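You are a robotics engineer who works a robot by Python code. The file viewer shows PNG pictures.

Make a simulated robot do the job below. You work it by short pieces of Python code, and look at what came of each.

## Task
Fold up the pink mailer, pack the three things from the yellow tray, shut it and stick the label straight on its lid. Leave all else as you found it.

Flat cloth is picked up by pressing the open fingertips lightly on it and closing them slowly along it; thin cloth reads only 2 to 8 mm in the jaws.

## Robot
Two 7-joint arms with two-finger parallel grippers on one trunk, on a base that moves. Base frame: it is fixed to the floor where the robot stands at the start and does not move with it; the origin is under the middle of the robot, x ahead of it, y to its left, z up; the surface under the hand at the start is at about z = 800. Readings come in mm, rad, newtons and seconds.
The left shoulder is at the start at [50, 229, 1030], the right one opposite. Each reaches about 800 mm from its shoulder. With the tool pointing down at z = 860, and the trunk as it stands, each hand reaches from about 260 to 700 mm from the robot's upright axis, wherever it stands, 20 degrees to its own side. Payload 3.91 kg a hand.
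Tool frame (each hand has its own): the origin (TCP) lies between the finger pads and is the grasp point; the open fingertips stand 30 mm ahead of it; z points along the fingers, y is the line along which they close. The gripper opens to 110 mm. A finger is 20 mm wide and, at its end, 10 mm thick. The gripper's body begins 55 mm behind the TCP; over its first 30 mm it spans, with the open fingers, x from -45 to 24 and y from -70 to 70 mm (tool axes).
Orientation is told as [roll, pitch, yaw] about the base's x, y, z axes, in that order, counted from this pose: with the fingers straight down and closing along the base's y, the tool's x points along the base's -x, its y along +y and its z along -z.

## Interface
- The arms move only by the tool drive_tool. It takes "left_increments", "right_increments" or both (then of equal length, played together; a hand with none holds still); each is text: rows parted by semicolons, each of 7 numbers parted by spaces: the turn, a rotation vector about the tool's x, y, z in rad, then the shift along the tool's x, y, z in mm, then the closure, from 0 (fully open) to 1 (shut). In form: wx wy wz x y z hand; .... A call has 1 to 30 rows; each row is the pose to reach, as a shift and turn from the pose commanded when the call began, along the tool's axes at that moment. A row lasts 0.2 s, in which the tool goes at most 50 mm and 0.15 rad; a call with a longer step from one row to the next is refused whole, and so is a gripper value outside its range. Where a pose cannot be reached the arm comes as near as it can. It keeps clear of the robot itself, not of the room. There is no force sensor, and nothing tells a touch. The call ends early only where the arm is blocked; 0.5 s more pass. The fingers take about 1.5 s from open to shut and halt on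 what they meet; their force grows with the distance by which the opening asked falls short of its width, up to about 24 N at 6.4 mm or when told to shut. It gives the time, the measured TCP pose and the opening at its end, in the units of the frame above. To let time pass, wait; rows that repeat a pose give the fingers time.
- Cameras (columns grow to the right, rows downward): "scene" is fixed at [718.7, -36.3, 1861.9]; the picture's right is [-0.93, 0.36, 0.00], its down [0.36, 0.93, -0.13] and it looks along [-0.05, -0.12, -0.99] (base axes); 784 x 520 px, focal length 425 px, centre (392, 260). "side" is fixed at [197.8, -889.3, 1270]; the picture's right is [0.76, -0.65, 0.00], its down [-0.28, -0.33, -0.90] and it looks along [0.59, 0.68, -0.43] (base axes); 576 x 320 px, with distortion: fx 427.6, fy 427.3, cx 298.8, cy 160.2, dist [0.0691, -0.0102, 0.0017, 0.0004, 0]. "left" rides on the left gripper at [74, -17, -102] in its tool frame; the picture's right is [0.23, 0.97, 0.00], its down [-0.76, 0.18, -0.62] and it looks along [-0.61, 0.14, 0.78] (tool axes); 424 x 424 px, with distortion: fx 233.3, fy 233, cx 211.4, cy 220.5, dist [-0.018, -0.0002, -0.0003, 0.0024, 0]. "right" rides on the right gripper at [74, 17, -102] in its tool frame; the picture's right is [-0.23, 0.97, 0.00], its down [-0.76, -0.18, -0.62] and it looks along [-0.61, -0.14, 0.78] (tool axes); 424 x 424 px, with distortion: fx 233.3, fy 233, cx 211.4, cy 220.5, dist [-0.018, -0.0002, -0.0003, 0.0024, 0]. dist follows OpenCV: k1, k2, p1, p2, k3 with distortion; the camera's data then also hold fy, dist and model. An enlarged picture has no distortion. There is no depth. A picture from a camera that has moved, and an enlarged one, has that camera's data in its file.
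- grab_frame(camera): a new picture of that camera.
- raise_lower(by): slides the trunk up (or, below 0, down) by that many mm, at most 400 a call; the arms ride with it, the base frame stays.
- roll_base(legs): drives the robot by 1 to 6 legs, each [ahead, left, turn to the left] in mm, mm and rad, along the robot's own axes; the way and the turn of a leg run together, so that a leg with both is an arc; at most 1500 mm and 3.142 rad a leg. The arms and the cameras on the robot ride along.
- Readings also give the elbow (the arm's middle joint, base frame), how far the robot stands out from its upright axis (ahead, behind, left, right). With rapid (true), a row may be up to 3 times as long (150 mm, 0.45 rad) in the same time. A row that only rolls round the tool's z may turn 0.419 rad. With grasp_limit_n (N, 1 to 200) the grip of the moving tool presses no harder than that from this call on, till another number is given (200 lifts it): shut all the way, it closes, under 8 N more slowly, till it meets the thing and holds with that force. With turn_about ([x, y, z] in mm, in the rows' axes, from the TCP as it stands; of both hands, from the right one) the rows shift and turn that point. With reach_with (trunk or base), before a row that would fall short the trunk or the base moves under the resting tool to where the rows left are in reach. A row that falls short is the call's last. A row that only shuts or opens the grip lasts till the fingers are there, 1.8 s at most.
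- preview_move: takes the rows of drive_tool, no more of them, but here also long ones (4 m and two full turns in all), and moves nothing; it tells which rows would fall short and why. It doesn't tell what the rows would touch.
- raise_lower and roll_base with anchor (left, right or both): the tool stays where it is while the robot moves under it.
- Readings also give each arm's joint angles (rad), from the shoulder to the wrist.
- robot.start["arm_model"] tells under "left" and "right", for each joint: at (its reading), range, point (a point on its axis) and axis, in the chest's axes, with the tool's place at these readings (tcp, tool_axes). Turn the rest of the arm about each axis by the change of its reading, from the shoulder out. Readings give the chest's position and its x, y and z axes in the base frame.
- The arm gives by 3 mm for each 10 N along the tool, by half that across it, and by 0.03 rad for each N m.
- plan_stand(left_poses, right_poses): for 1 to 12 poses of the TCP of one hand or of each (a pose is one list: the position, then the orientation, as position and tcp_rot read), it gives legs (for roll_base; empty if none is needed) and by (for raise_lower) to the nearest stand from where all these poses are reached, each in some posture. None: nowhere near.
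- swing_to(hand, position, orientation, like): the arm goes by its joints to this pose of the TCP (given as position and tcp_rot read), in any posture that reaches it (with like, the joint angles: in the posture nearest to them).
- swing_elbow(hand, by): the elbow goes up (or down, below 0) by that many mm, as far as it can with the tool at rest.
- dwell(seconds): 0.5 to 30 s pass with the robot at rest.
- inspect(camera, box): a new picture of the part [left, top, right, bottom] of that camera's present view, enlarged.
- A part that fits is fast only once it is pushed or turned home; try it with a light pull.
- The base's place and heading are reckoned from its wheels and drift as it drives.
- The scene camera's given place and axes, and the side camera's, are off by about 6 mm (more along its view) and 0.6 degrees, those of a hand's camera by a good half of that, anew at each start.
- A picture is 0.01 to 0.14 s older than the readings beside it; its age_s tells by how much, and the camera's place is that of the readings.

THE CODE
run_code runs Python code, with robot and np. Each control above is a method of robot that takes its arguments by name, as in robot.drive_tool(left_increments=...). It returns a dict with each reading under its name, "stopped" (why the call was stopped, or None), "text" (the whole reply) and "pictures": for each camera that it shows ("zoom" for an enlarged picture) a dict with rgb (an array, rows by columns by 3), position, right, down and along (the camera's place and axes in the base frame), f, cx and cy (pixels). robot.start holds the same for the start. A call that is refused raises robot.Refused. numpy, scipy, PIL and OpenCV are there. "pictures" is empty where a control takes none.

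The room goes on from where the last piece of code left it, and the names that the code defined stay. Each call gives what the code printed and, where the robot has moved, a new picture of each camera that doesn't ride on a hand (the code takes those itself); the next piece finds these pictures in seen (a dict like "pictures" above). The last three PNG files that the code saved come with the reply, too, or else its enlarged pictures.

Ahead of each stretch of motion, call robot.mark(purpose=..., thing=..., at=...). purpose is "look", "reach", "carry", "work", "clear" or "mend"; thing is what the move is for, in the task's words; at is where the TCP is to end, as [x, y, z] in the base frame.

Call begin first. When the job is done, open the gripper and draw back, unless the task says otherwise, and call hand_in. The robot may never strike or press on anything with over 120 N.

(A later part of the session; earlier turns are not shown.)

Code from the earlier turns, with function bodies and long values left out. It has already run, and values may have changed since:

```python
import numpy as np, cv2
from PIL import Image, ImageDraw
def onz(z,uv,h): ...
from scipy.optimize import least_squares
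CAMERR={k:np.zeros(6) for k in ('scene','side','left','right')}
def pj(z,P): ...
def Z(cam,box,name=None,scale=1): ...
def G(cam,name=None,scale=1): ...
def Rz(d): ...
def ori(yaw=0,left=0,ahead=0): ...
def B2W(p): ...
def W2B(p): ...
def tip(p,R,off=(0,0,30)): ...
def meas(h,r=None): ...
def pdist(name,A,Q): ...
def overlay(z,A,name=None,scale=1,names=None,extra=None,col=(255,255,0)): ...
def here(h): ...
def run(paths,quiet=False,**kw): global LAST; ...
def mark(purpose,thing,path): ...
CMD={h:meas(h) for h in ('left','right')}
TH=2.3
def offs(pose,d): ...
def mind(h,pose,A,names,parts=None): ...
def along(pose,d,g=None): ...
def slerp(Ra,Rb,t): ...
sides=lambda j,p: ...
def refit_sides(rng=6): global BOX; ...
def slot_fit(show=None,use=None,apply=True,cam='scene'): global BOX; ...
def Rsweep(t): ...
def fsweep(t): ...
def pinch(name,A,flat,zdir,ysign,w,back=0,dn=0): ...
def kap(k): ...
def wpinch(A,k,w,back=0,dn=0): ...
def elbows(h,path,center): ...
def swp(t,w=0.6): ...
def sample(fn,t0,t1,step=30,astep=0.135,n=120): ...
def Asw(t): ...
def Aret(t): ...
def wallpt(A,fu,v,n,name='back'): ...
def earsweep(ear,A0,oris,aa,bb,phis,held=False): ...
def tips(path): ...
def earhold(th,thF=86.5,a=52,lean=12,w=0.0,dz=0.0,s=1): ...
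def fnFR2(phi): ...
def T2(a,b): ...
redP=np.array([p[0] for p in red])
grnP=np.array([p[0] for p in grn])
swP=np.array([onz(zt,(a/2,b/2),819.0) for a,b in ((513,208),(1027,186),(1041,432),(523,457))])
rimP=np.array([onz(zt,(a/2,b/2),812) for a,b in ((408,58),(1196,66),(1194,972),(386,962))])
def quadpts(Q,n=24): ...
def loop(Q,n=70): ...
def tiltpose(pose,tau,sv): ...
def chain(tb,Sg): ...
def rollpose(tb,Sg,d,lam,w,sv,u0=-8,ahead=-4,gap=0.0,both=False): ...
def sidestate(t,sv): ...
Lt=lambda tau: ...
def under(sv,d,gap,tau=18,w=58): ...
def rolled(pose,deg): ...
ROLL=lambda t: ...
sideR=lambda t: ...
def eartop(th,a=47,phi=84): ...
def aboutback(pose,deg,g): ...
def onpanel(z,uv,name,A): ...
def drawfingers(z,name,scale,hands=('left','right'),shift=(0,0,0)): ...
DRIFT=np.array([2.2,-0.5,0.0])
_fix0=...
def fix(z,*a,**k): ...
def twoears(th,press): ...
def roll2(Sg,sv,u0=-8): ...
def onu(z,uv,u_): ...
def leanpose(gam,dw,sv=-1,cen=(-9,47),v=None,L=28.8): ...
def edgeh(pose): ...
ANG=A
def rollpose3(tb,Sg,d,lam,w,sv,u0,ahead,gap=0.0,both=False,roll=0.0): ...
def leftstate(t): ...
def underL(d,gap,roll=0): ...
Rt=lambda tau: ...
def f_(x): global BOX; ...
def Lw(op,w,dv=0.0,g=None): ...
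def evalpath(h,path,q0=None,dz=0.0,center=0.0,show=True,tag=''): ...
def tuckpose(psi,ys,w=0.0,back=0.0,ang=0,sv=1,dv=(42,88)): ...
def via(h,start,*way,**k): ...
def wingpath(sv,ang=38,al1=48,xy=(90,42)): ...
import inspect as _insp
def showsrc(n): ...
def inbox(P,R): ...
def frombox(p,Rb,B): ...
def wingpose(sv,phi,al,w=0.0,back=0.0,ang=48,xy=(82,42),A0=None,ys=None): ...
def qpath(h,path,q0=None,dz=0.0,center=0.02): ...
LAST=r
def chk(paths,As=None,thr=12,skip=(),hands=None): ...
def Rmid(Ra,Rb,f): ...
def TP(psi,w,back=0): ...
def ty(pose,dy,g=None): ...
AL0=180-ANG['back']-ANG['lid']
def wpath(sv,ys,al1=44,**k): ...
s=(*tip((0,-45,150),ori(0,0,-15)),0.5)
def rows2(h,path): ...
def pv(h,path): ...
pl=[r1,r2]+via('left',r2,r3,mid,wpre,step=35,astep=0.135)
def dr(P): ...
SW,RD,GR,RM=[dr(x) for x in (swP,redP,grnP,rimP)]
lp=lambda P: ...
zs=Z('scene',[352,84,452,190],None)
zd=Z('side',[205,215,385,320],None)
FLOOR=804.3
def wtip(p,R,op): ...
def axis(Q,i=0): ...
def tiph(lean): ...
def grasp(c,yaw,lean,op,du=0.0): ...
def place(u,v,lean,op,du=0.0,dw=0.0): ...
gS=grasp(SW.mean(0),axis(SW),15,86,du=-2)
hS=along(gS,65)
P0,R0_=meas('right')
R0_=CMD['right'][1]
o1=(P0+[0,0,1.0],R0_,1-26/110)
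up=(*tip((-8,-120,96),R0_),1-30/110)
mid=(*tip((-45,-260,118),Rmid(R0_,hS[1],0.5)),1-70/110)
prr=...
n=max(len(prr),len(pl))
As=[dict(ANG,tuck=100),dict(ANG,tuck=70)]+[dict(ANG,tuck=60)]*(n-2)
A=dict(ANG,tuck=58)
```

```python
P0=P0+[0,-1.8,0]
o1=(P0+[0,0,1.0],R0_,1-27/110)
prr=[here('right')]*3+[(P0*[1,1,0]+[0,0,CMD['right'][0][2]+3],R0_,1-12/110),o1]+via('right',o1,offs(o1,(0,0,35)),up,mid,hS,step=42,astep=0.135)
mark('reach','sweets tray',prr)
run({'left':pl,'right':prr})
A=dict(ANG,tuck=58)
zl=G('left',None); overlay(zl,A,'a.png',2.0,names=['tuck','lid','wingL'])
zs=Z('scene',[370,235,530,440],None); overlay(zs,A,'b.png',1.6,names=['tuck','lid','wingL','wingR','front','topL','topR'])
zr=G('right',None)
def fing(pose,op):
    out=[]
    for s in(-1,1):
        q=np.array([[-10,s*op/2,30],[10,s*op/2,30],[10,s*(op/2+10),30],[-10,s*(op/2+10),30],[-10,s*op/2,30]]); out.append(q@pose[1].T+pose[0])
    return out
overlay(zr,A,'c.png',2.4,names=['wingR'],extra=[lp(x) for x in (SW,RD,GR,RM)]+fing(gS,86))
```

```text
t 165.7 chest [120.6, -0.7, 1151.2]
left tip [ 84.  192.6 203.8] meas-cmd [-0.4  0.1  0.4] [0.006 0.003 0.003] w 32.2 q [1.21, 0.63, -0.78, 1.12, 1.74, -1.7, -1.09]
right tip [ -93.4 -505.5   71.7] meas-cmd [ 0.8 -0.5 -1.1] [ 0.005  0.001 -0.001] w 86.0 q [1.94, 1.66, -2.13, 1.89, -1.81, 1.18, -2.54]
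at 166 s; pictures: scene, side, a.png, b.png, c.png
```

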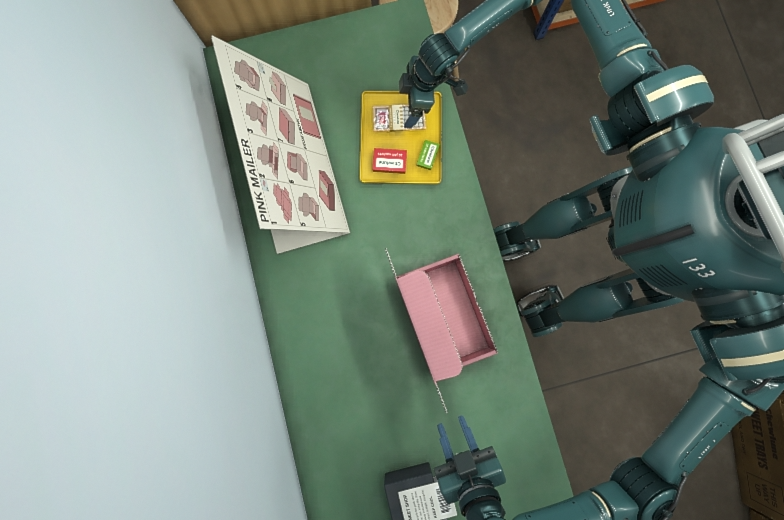

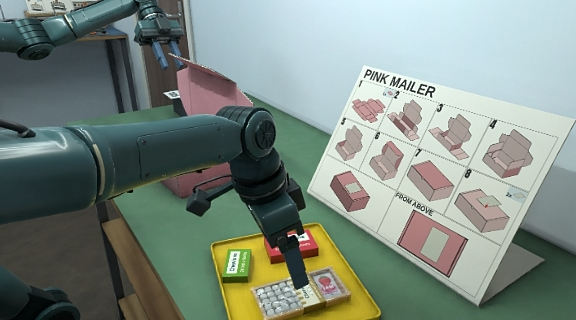

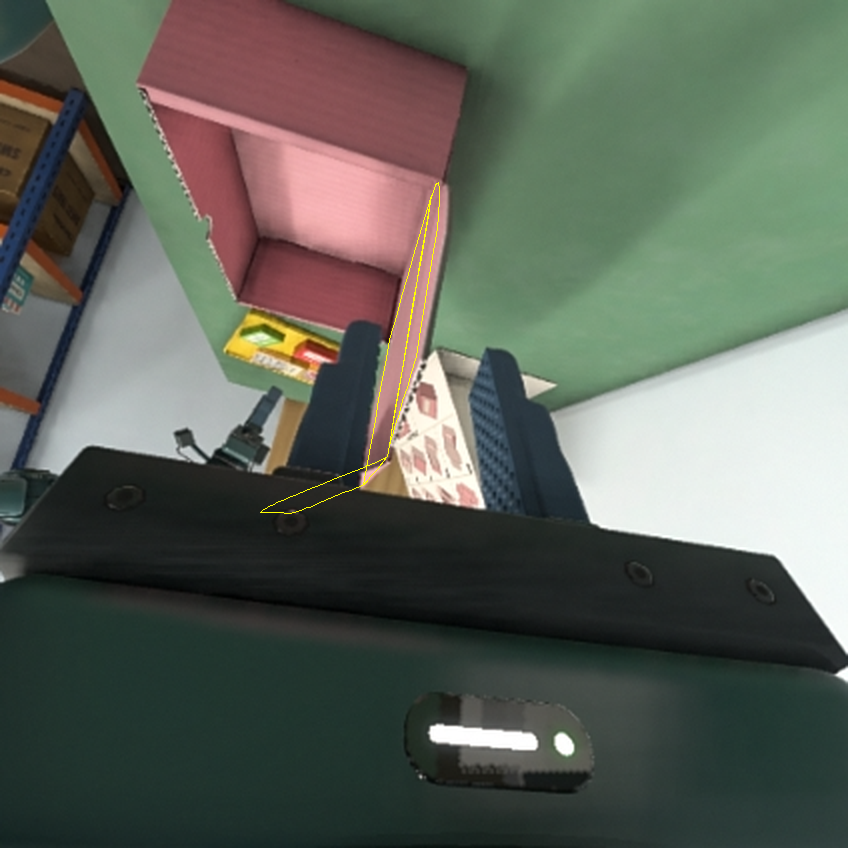

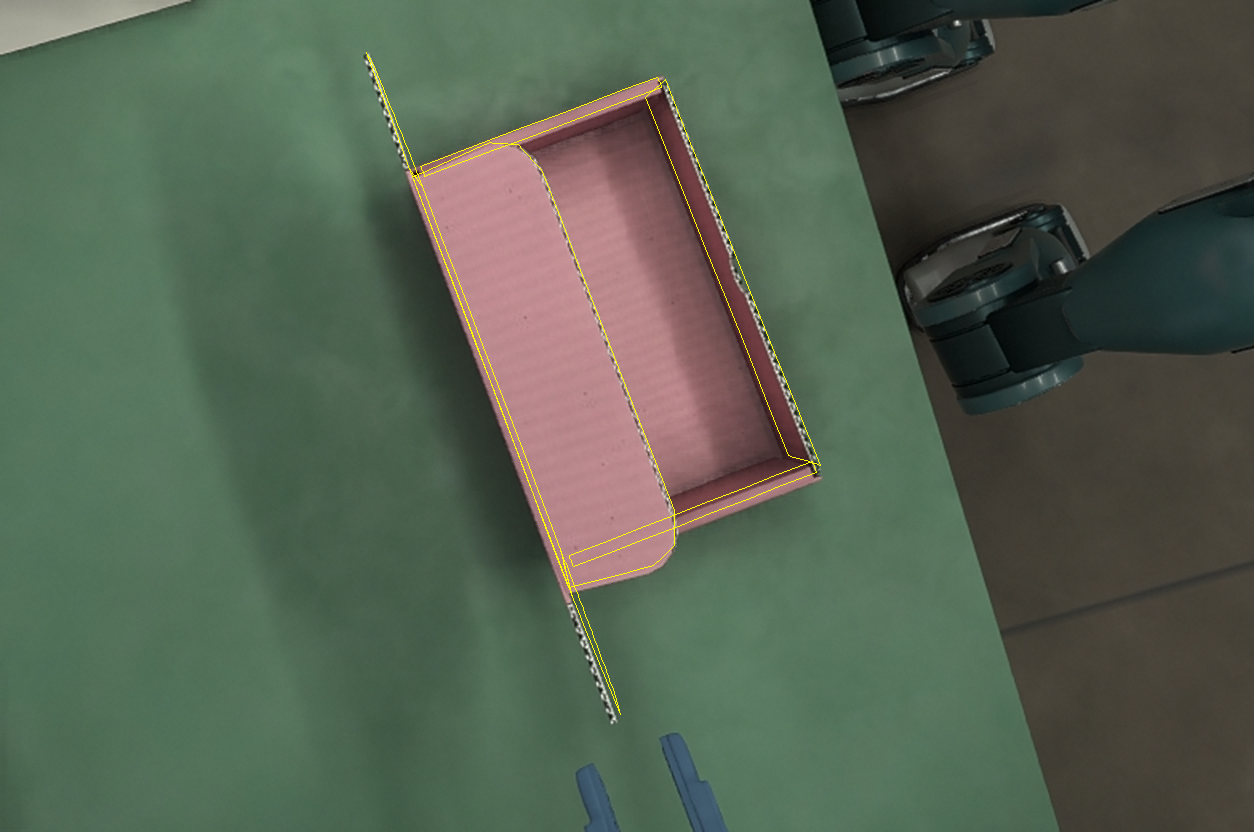

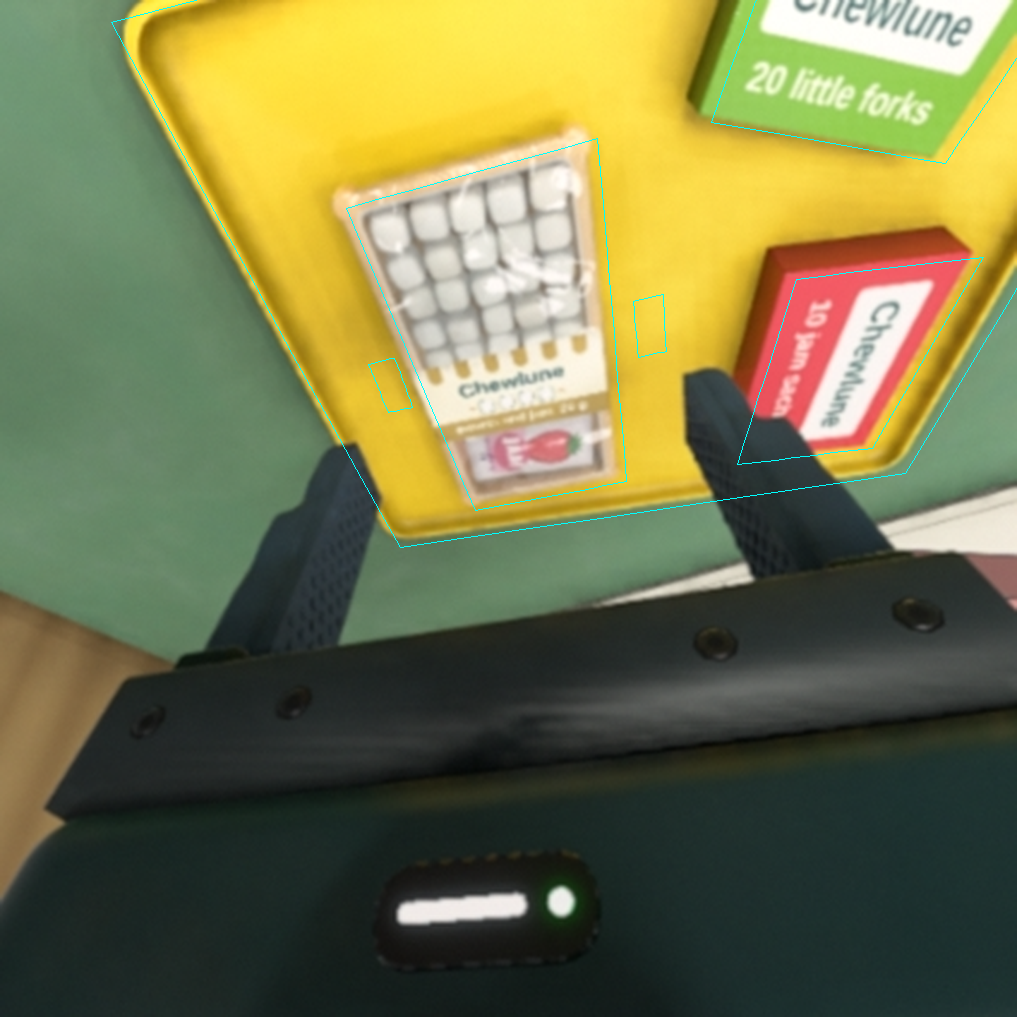

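```python
z1=Z('right',[120,0,424,240],None)
Image.fromarray(z1['rgb']).resize((z1['rgb'].shape[1]*3,z1['rgb'].shape[0]*3),Image.LANCZOS).save('a.png')
print(z1['rgb'].shape)
drawfingers(zr,'b.png',2.4)
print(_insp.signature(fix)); 
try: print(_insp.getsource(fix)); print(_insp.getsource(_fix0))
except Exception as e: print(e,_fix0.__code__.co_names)
```

```text
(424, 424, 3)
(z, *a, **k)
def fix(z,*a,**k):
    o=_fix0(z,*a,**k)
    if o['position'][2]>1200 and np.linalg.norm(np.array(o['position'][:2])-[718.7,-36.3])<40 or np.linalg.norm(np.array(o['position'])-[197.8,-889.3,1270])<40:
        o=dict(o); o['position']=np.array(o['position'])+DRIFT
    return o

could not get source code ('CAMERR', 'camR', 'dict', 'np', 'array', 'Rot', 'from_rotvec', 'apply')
at 166 s; pictures: a.png, b.png
```

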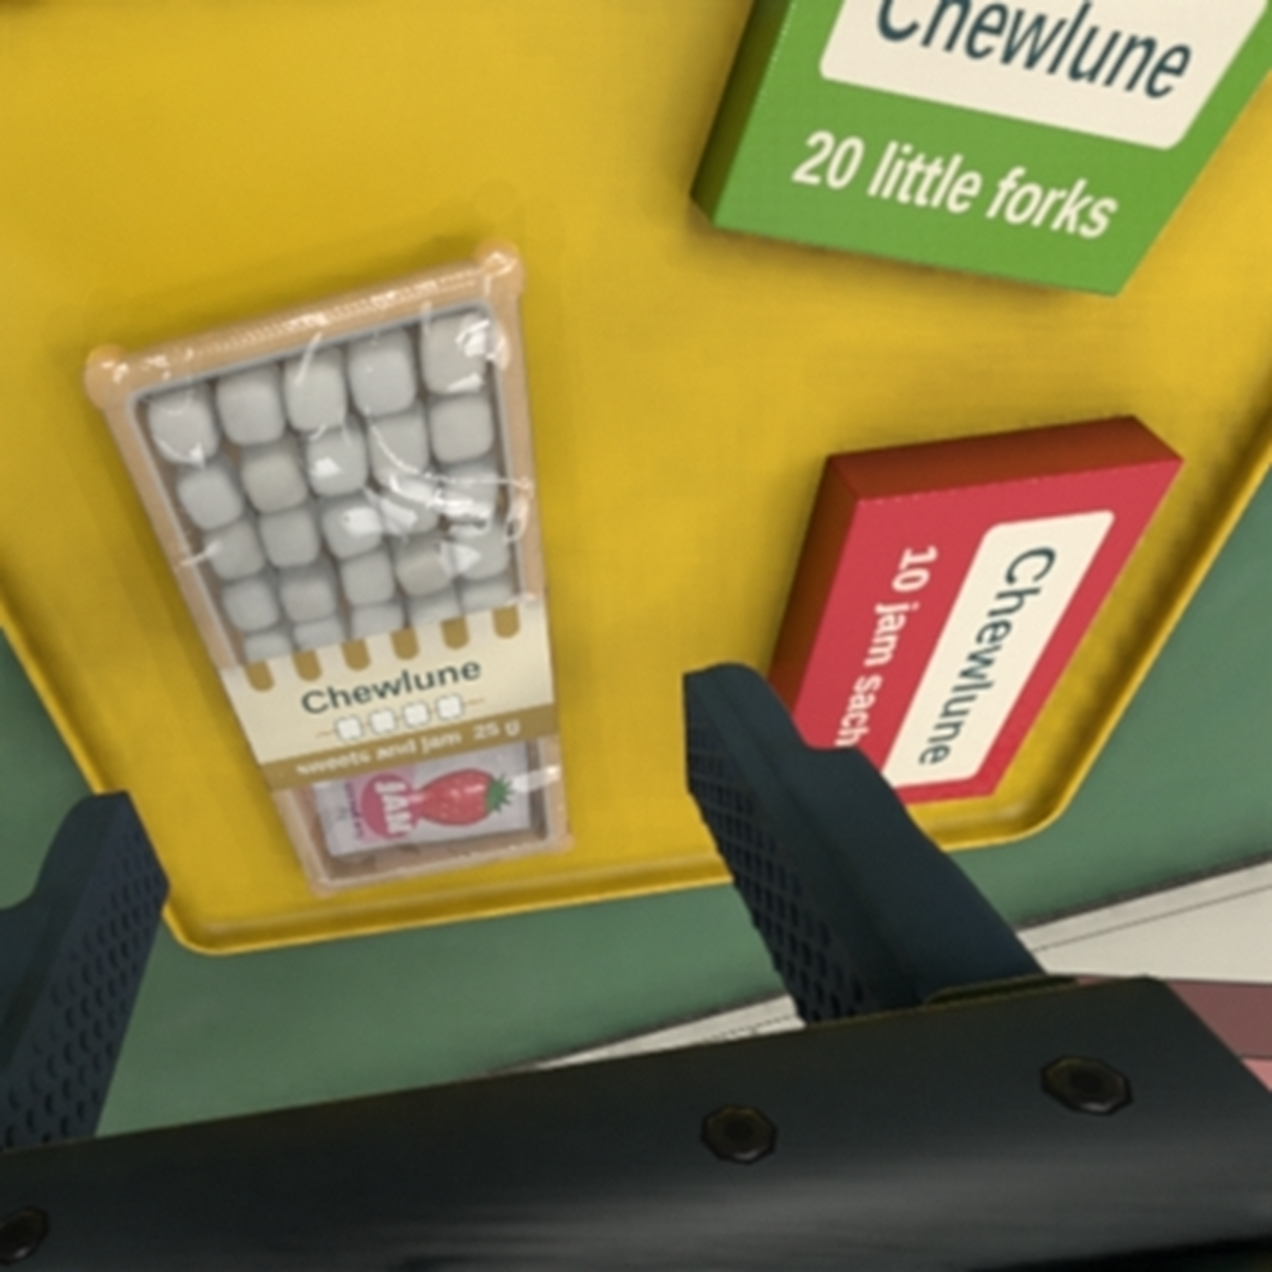

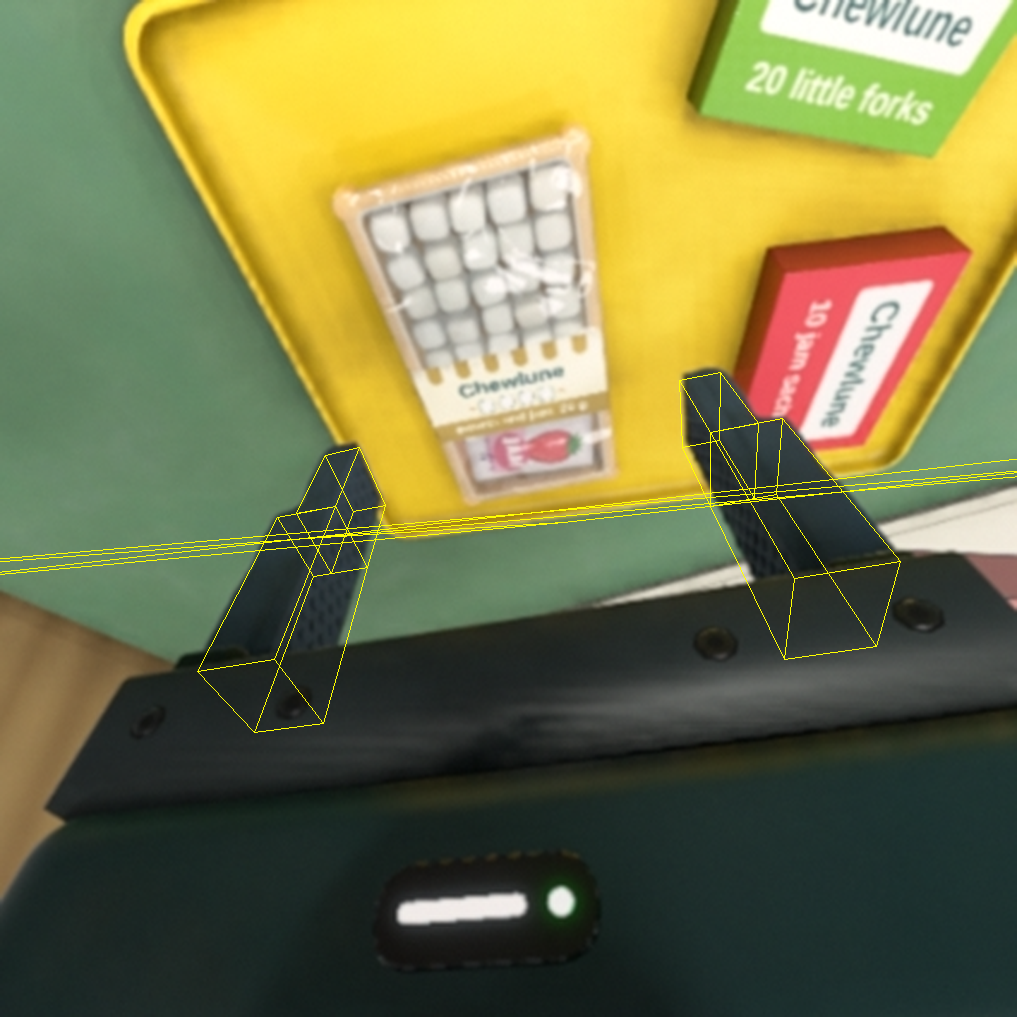

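```python
obs=[(SW[0],(314,896)),(SW[1],(88,362)),(SW[2],(519,252)),(SW[3],(571,850)),(RD[1],(860,500)),(RD[2],(1183,459)),(RD[3],(993,795)),(GR[0],(715,227)),(GR[3],(1116,296))]
Pq=np.array([o[0] for o in obs]); U=np.array([o[1] for o in obs])/3
for free in (2,3):
    f_=lambda x:(pj(z1,Pq+np.r_[x,np.zeros(3-free)])-U).ravel()
    s_=least_squares(f_,np.zeros(free)); print(s_.x.round(1),f_(s_.x).round(1))
c0=Pq.mean(0)
f_=lambda x:(pj(z1,(Pq-c0)@Rz(x[3]).T+c0+x[:3])-U).ravel()
s_=least_squares(f_,np.zeros(4)); print(s_.x.round(1),f_(s_.x).round(1))
print(CAMERR)
# heights of the cartons
for top,bot in [(RD[1],(829,457)),(RD[2],(1134,415)),(GR[0],(692,198))]:
    t=(top-c0)@Rz(s_.x[3]).T+c0+s_.x[:3]
    r_=least_squares(lambda h:pj(z1,(t-[0,0,h[0]])[None])[0]-np.array(bot)/3,[15]); print(r_.x.round(1),(t[2]-r_.x).round(1),r_.fun.round(1))
```

```text
[-3.5 -2.1] [ 0.6  2.  -2.7  4.  -1.4  0.4  0.8  0.9  0.4  0.1  1.9 -0.2  1.  -0.2 -1.2 -1.   2.3 -1. ]
[-2.6 -1.8 -2. ] [ 1.4  0.5 -0.3  3.6 -0.7  0.5  1.1 -0.5 -0.2 -0.7  0.3 -0.8  0.2 -1.5 -1.2 -0.8  0.7 -1.1]
[-2.6 -1.9 -1.9 -0.5] [ 0.2  0.1 -0.3  1.4  0.4 -0.5  0.1 -0.4 -0.2 -0.1 -0.4  0.7 -1.1 -0.5 -0.1 -1.   0.8  0.2]
{'scene': array([-1.095, -1.072, -2.608,  0.004, -0.004, -0.005]), 'side': array([-4.287, -2.202, -0.642,  0.005,  0.004, -0.004]), 'left': array([-0.581,  2.8  , -1.947,  0.   ,  0.   ,  0.003]), 'right': array([-4.792,  0.585, -3.293, -0.003,  0.002, -0.001]), 'none': array([0., 0., 0., 0., 0., 0.])}
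[15.8] [803.6] [ 0.2 -0.1]
[16.7] [802.9] [-0.7  0.8]
[12.1] [803.1] [ 0.5 -0.4]
at 166 s; pictures: none, as the robot has not moved
```

```python
OFF=np.array([-2.9,-2.0,-1.0]); 
SW,RD,GR,RM=[(x-c0)@Rz(-0.4).T+c0+OFF for x in (SW,RD,GR,RM)]
FLOOR=803.6
BOX=[604.0,1.6,0.0]; ANG['lid']=-3.3; ANG['tuck']=59; AL0=180-ANG['back']-ANG['lid']
gS=grasp(SW.mean(0),axis(SW),15,84,du=-2)
prr=[along(gS,42),along(gS,18),along(gS,4),gS,(gS[0],gS[1],1.0)]
pl=[wingpose(1,0,AL0,30,38),wingpose(1,0,AL0,26,15),wingpose(1,0,AL0,20,3),wingpose(1,0,AL0,16,0),wingpose(1,0,AL0,0,0)]
chk({'left':pl,'right':prr},thr=10)
mark('reach','sweets tray',prr)
run({'left':pl,'right':prr},grasp_limit_n=12)
print(LAST['right_gripper_width'],LAST['left_gripper_width'],(meas('right')[0]+meas('right')[1]@[0,0,30]).round(1))
zr=G('right','a.png',2)
zd=Z('side',[205,215,385,320],'b.png',2)
```

```text
reach {'left': (np.float64(0.34), 'j6', 0), 'right': (np.float64(0.31), 'j3', 4)}
{'left fing wingL': (-0.7, 4), 'right fing table': (6.7, 3), 'right fing tray': (0.4, 4)}
t 168.2 chest [121.6, -0.2, 1152.3]
left tip [ 82.2 151.1 156.9] meas-cmd [ 0.1  0.3 -0.6] [0.001 0.003 0.005] w 2.7 q [1.13, 0.59, -0.82, 1.16, 1.72, -1.58, -1.08]
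right tip [ -80.5 -510.9    8.7] meas-cmd [ 1.7  2.2 -0.6] [ 0.004  0.    -0.   ] w 68.5 q [1.8, 1.54, -2.23, 1.76, -1.82, 0.93, -2.5]
68.5 2.7 [ 523.5 -509.3  808.6]
at 168 s; pictures: scene, side, a.png, b.png
```

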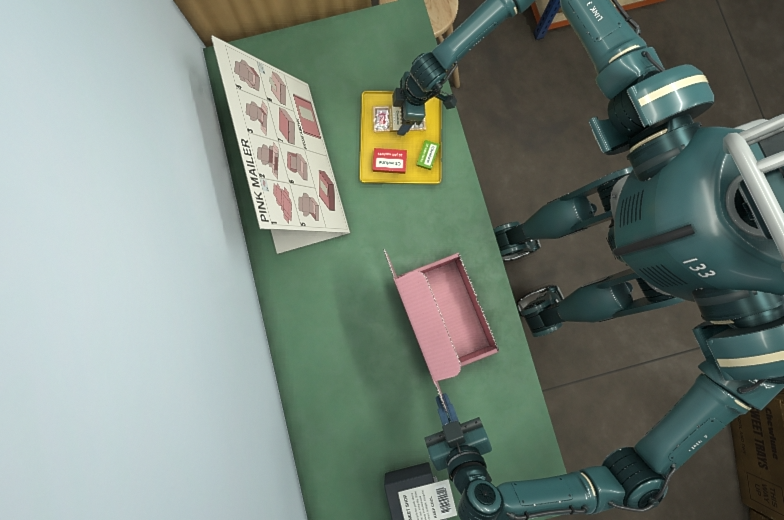

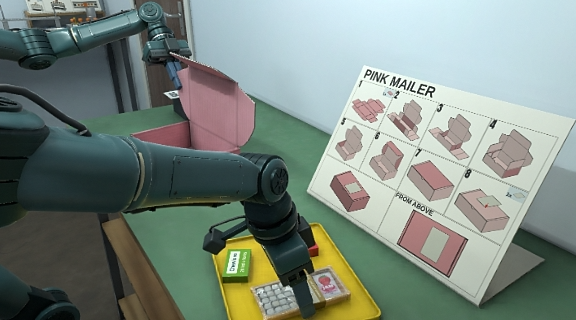

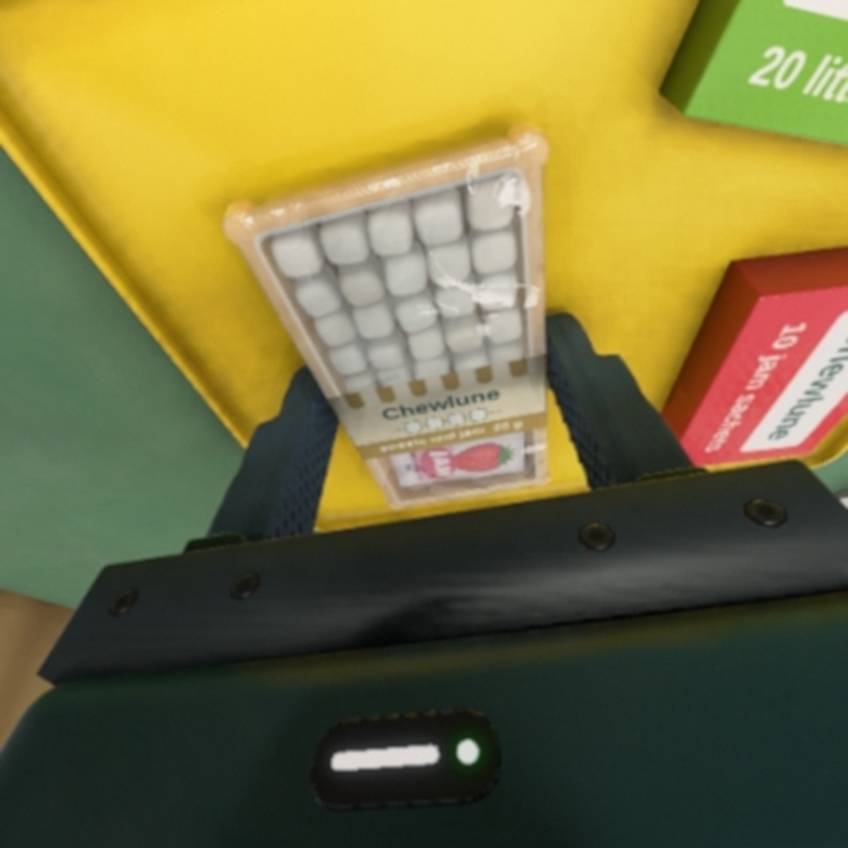

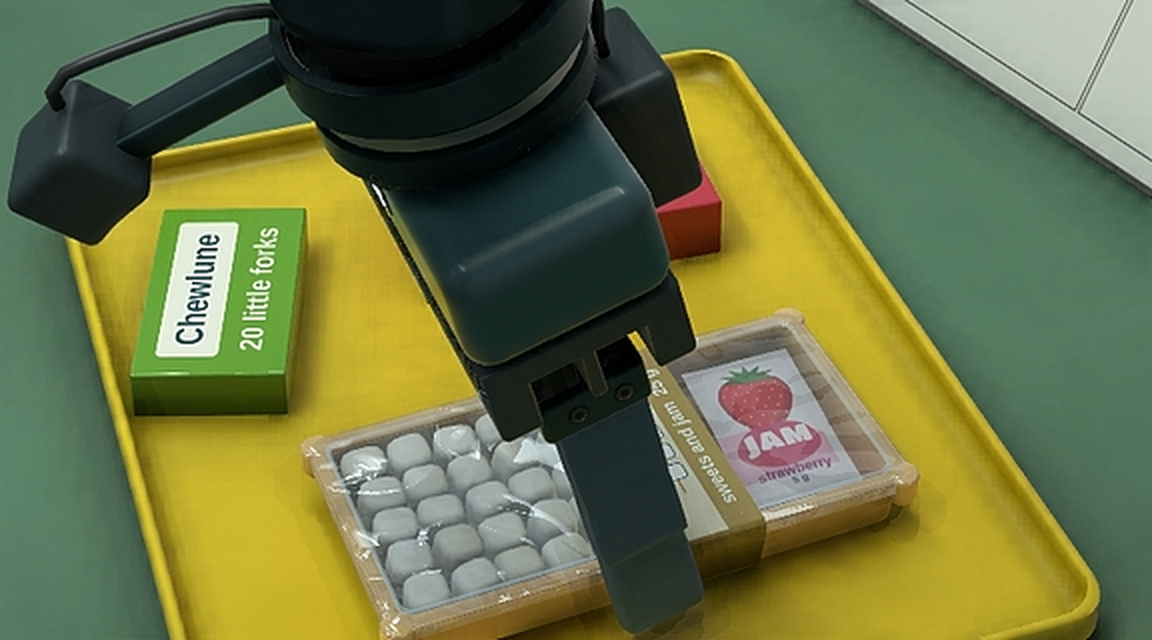

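```python
zs=Z('scene',[375,238,515,405],None); overlay(zs,ANG,'a.png',2.4,names=['tuck','lid','wingL','wingR','front','topL','topR'])
Pm,Rm=meas('right')
zt=SW[0,2]-0.5
cs=[onz(zr,np.array(uv)/2,zt)[0] for uv in [(388,508),(224,212),(546,128),(550,485)]]
print(np.round(cs,1)); cs=np.array(cs)
tp=Pm+Rm@[0,0,30]; yw=axis(SW)
print('corners rel tip',((cs-tp)@Rz(yw)).round(1).tolist())
print('model',((SW-tp)@Rz(yw)).round(1).tolist())
zl=G('left',None); overlay(zl,ANG,'b.png',2.4,names=['front','topL','topR','outL','floor'])
```

```text
[[ 577.9 -567.1  817.5]
 [ 448.7 -521.4  817.5]
 [ 470.9 -456.8  817.5]
 [ 603.4 -500.5  817.5]]
corners rel tip [[69.9, -37.6, 8.9], [-67.1, -35.0, 8.9], [-66.5, 33.2, 8.9], [73.0, 33.6, 8.9]]
model [[68.7, -37.2, 9.4], [-66.7, -36.8, 9.4], [-66.5, 31.3, 9.4], [68.9, 31.7, 9.4]]
at 168 s; pictures: a.png, b.png
```

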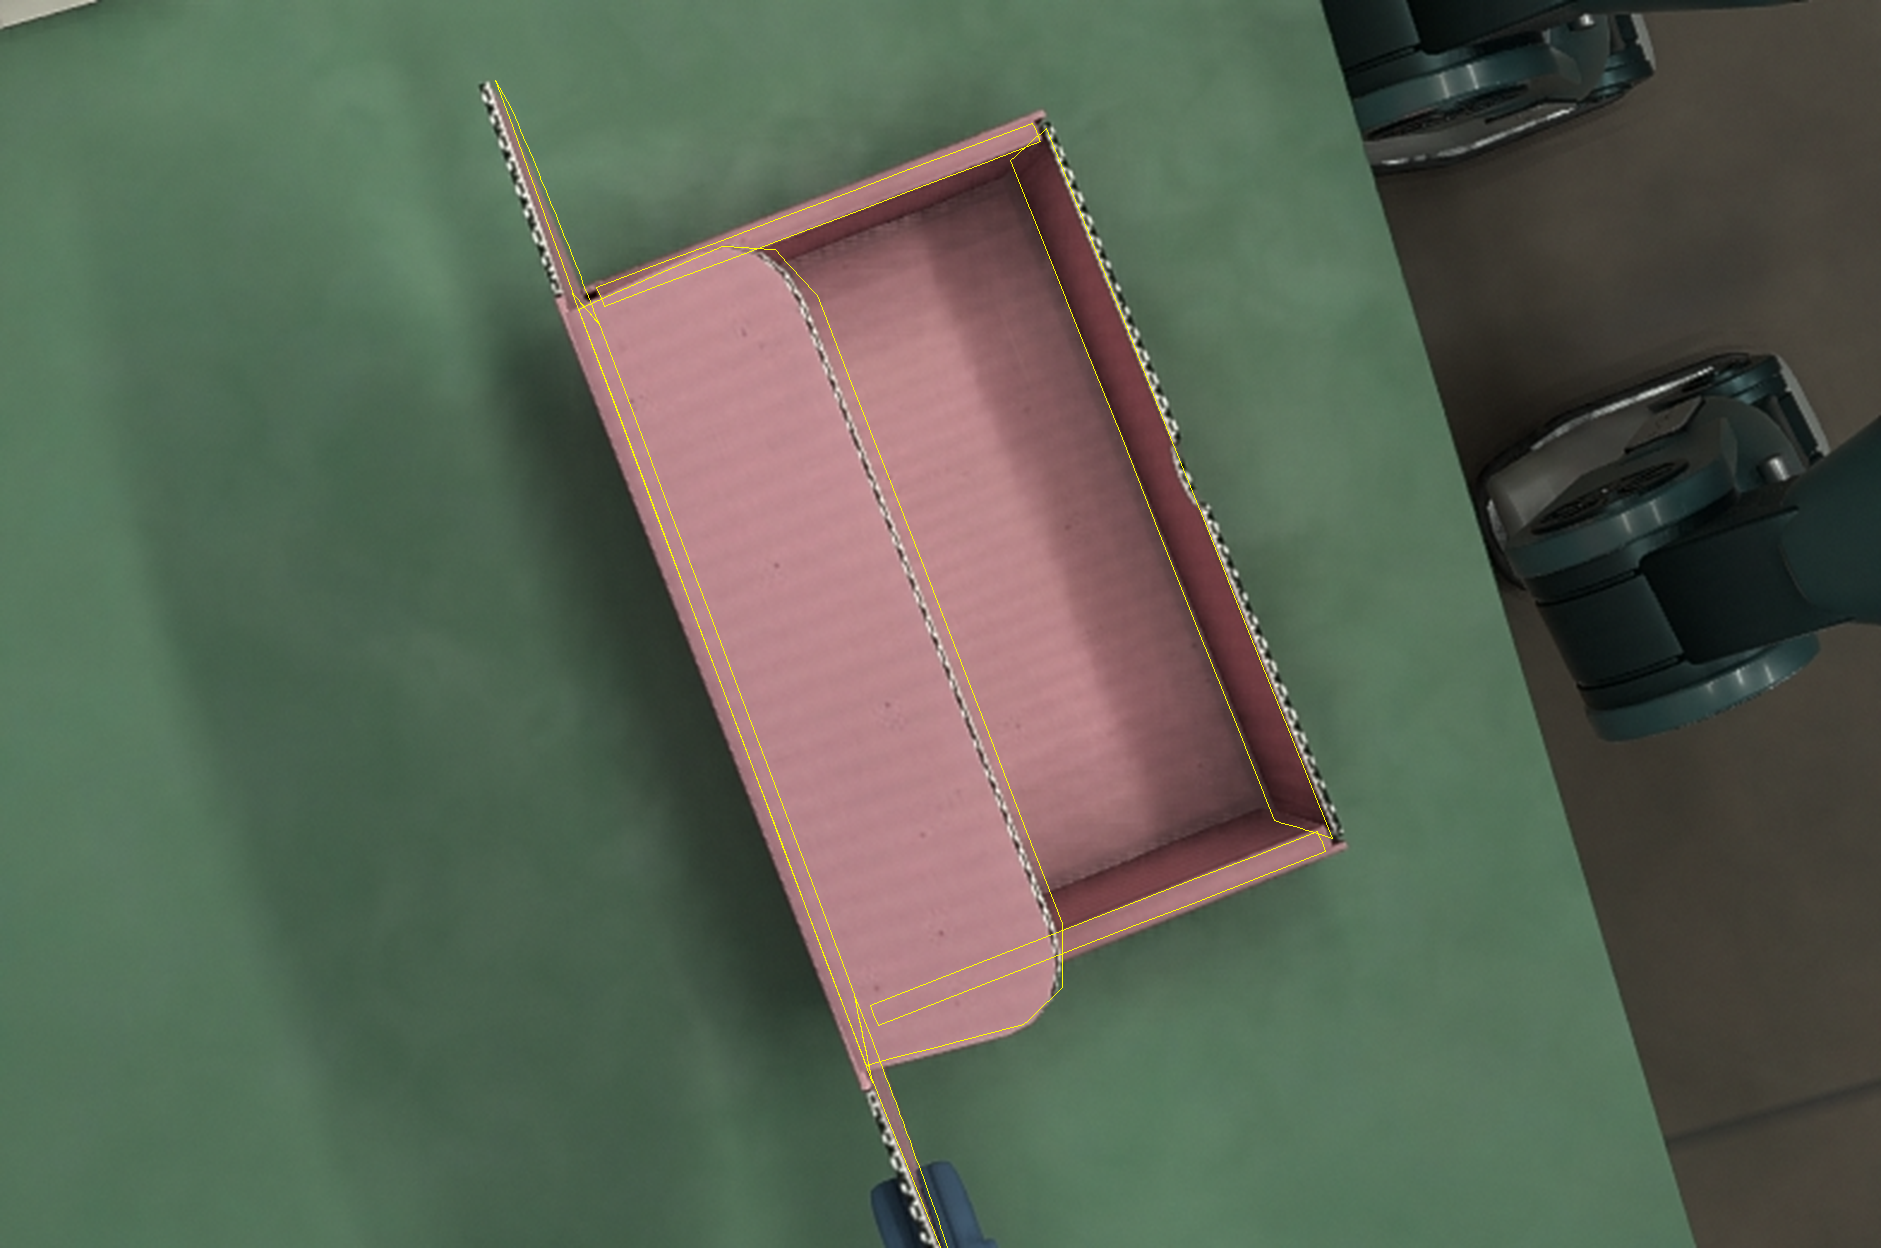

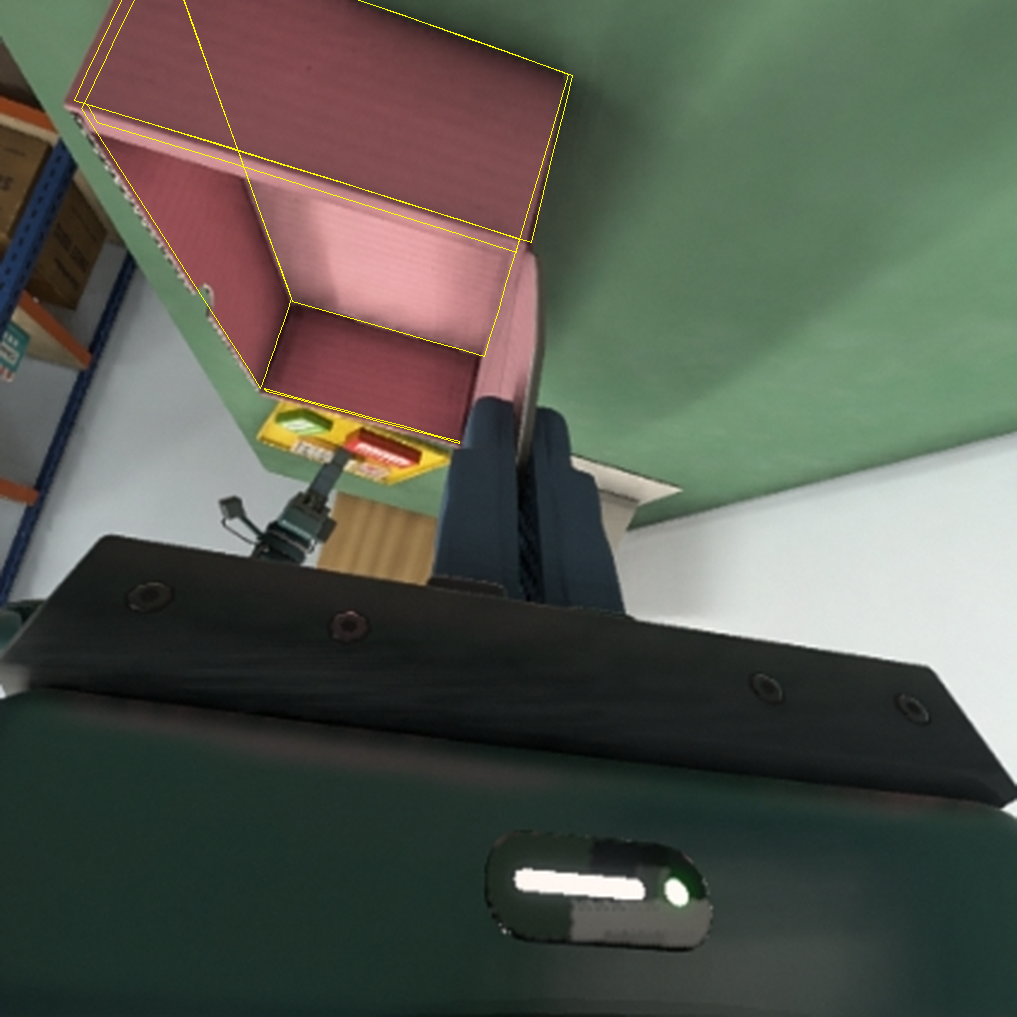

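```python
def fitbox(obs):
    global BOX
    B0=list(BOX)
    def f(x):
        global BOX
        BOX=list(x); return np.concatenate([pj(z,B2W(np.array([p],float)))[0]-np.array(uv) for z,uv,p in obs])
    s=least_squares(f,B0); r=f(s.x); BOX=B0; print(s.x.round(1),r.round(1)); return [float(x) for x in s.x]
BOX=fitbox([(zs,np.array([1043,111])/2.4,(-76,-122.7,76)),(zs,np.array([1347,847])/2.4,(-76,122.7,76))])
hov=place(0,46,15,0,dw=96)
g0=here('right'); g0=(meas('right')[0]+[0,0,1],g0[1],1.0)
lift=(g0[0]+[0,4,38],g0[1],1.0)
m1=(*tip((-52,-330,105),Rmid(g0[1],hov[1],0.45)),1.0)
m2=(*tip((-22,-140,112),Rmid(g0[1],hov[1],0.9)),1.0)
prr=via('right',g0,lift,m1,m2,hov,step=42,astep=0.12); tips(prr)
chk({'right':prr},thr=25)
# the carried tray's clearance
def carried_clear(path,pts,grip,names):
    loc=(pts-grip[0])@grip[1]; out={}
    for i,(P,R,g) in enumerate(path):
        Q=W2B(loc@R.T+P)
        for n in names:
            d=pdist(n,ANG,Q).min()
            if d<out.get(n,(1e9,0))[0]: out[n]=(round(float(d),1),i)
    print(out)
def boxpts(Q,zb):
    E=np.vstack([np.linspace(Q[i],Q[(i+1)%4],15) for i in range(4)]); E2=E.copy(); E2[:,2]=zb; return np.vstack([E,E2])
dense=via('right',g0,lift,m1,m2,hov,step=8)
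carried_clear(dense,boxpts(SW,FLOOR),(Pm,Rm),['wingR','lid','tuck','topR','front','back'])
```

```text
[601.1   1.5   0.5] [-0.5 -1.2  0.5  1.1]
[[-82, -508, 39], [-82, -501, 57], [-78, -479, 72], [-72, -444, 85], [-64, -401, 96], [-56, -355, 103], [-49, -315, 106], [-43, -275, 108], [-36, -234, 110], [-30, -193, 111], [-24, -153, 112], [-19, -115, 112], [-14, -78, 111], [-10, -43, 110], [-6, -10, 108], [-3, 19, 106], [0, 46, 104]]
reach {'right': (np.float64(0.38), 'j3', 0)}
{'right fing tray': (17.5, 0)}
{'wingR': (22.3, 65), 'lid': (8.1, 84), 'tuck': (106.8, 66), 'topR': (28.1, 64), 'front': (23.9, 84), 'back': (23.3, 84)}
at 168 s; pictures: none, as the robot has not moved
```

```python
BOX=[602.5,1.5,0.6]
hov=place(-1,46,15,0,dw=92)
m1=(*tip((-52,-330,102),Rmid(g0[1],hov[1],0.45)),1.0)
m2=(*tip((-22,-140,108),Rmid(g0[1],hov[1],0.9)),1.0)
prr=via('right',g0,lift,m1,m2,hov,step=42,astep=0.12)
GS=(Pm.copy(),Rm.copy())
mark('carry','sweets tray',prr)
run({'right':prr})
def heldpts(pts,grip,pose): return ((pts-grip[0])@grip[1])@pose[1].T+pose[0]
Q=heldpts(SW+[0,1.8,0],GS,meas('right'))
print(W2B(Q).round(1))
zr=G('right',None); overlay(zr,ANG,'a.png',2.4,names=['front','topL','topR','back','floor'],extra=[lp(Q)])
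zl=G('left',None); overlay(zl,ANG,'b.png',2.4,names=['front','topL','topR','back'],extra=[lp(Q)])
zd=Z('side',[110,30,290,220],None); overlay(zd,ANG,'c.png',2,names=['front','topL','topR','back','lid'],extra=[lp(Q)])
```

```text
t 172.1 chest [121.6, -0.3, 1152.2]
left tip [ 85.2 150.4 156.8] meas-cmd [ 0.   0.3 -0.7] [0.001 0.004 0.004] w 2.7 q [1.13, 0.59, -0.82, 1.16, 1.72, -1.58, -1.07]
right tip [ -1.6  46.9 101.5] meas-cmd [-0.5  0.7  1.6] [0.006 0.002 0.003] w 68.5 q [1.68, 0.1, -1.82, 1.55, -1.72, 1.3, -1.66]
[[ 66.7  11.7 110.8]
 [-68.7  11.6 110.8]
 [-68.8  79.7 111. ]
 [ 66.6  80.5 111. ]]
at 172 s; pictures: scene, side, a.png, b.png, c.png
```

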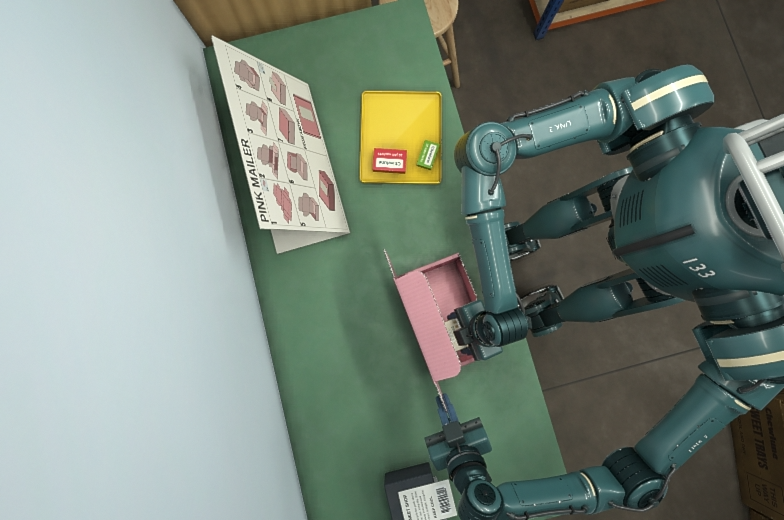

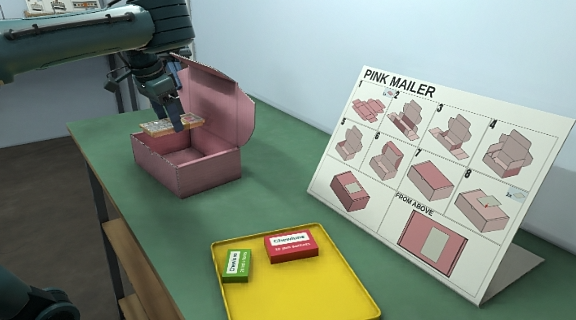

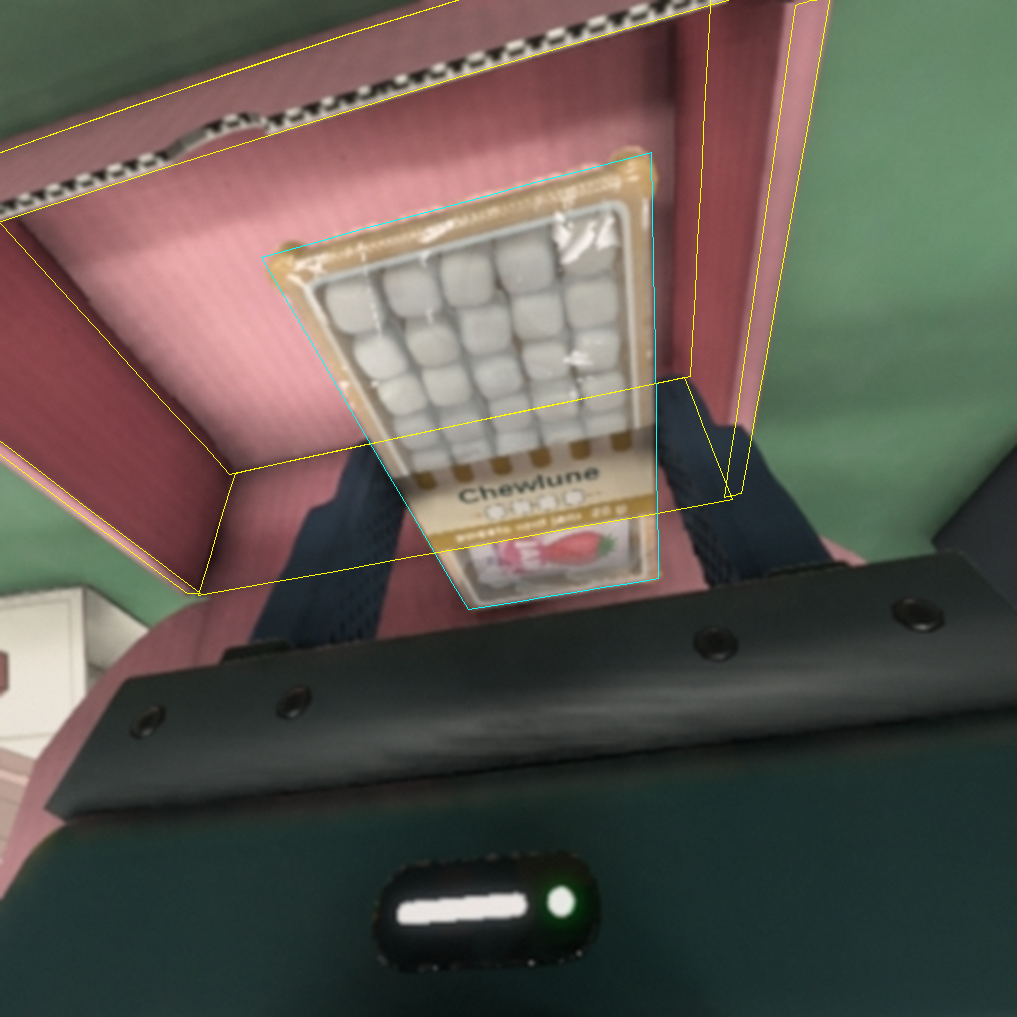

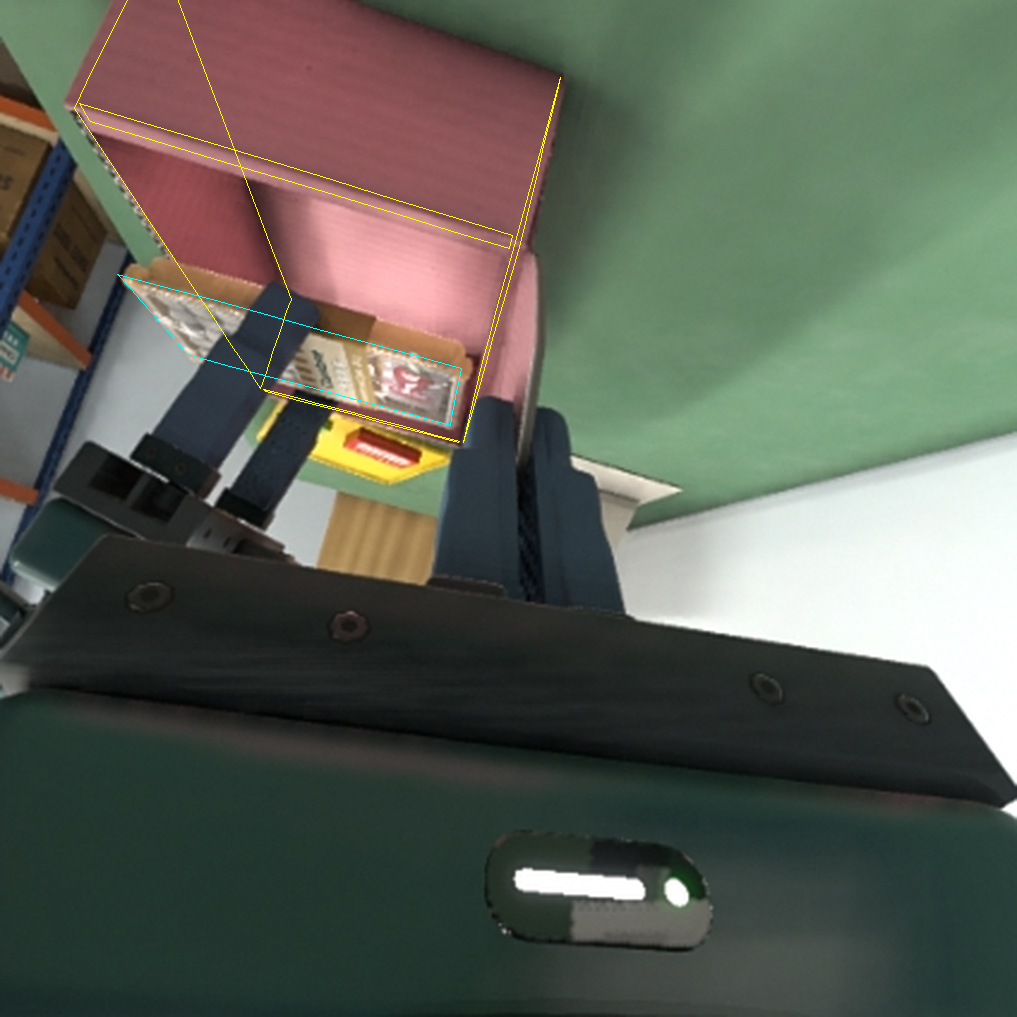

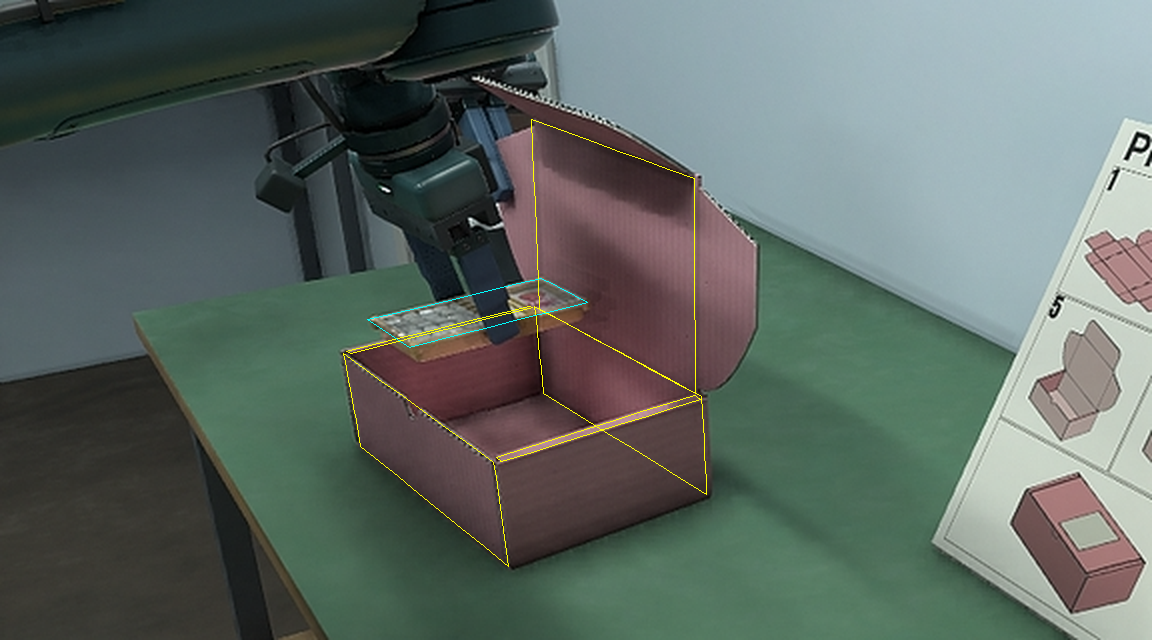

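```python
prr=[place(0.5,45.5,15,0,dw=68),place(1,45.5,15,0,dw=38),place(2,45.5,15,0,dw=14),place(2.5,45.5,15,0,dw=3),place(2.5,45.5,15,0,dw=-1.2)]
mark('carry','sweets tray',prr)
run({'right':prr})
Q=heldpts(SW+[0,1.8,0],GS,meas('right')); print(W2B(Q).round(1))
zr=G('right',None); overlay(zr,ANG,'a.png',2.2,names=['front','back','floor'],extra=[lp(Q)])
zl=G('left',None); overlay(zl,ANG,'b.png',2.2,names=['front','topL','topR','back'],extra=[lp(Q)])
```

```text
t 173.5 chest [121.6, -0.2, 1152.2]
left tip [ 85.3 150.5 156.7] meas-cmd [ 0.1  0.4 -0.8] [0.001 0.004 0.004] w 2.7 q [1.13, 0.59, -0.82, 1.16, 1.72, -1.58, -1.08]
right tip [ 2.4 46.7  7.6] meas-cmd [-0.1  1.   0.9] [ 0.006 -0.     0.004] w 68.5 q [1.52, 0.05, -1.94, 1.44, -1.86, 1.16, -1.64]
[[ 70.6  11.5  17.1]
 [-64.7  11.3  16.8]
 [-64.9  79.4  16.9]
 [ 70.5  80.4  17.2]]
at 174 s; pictures: scene, side, a.png, b.png
```

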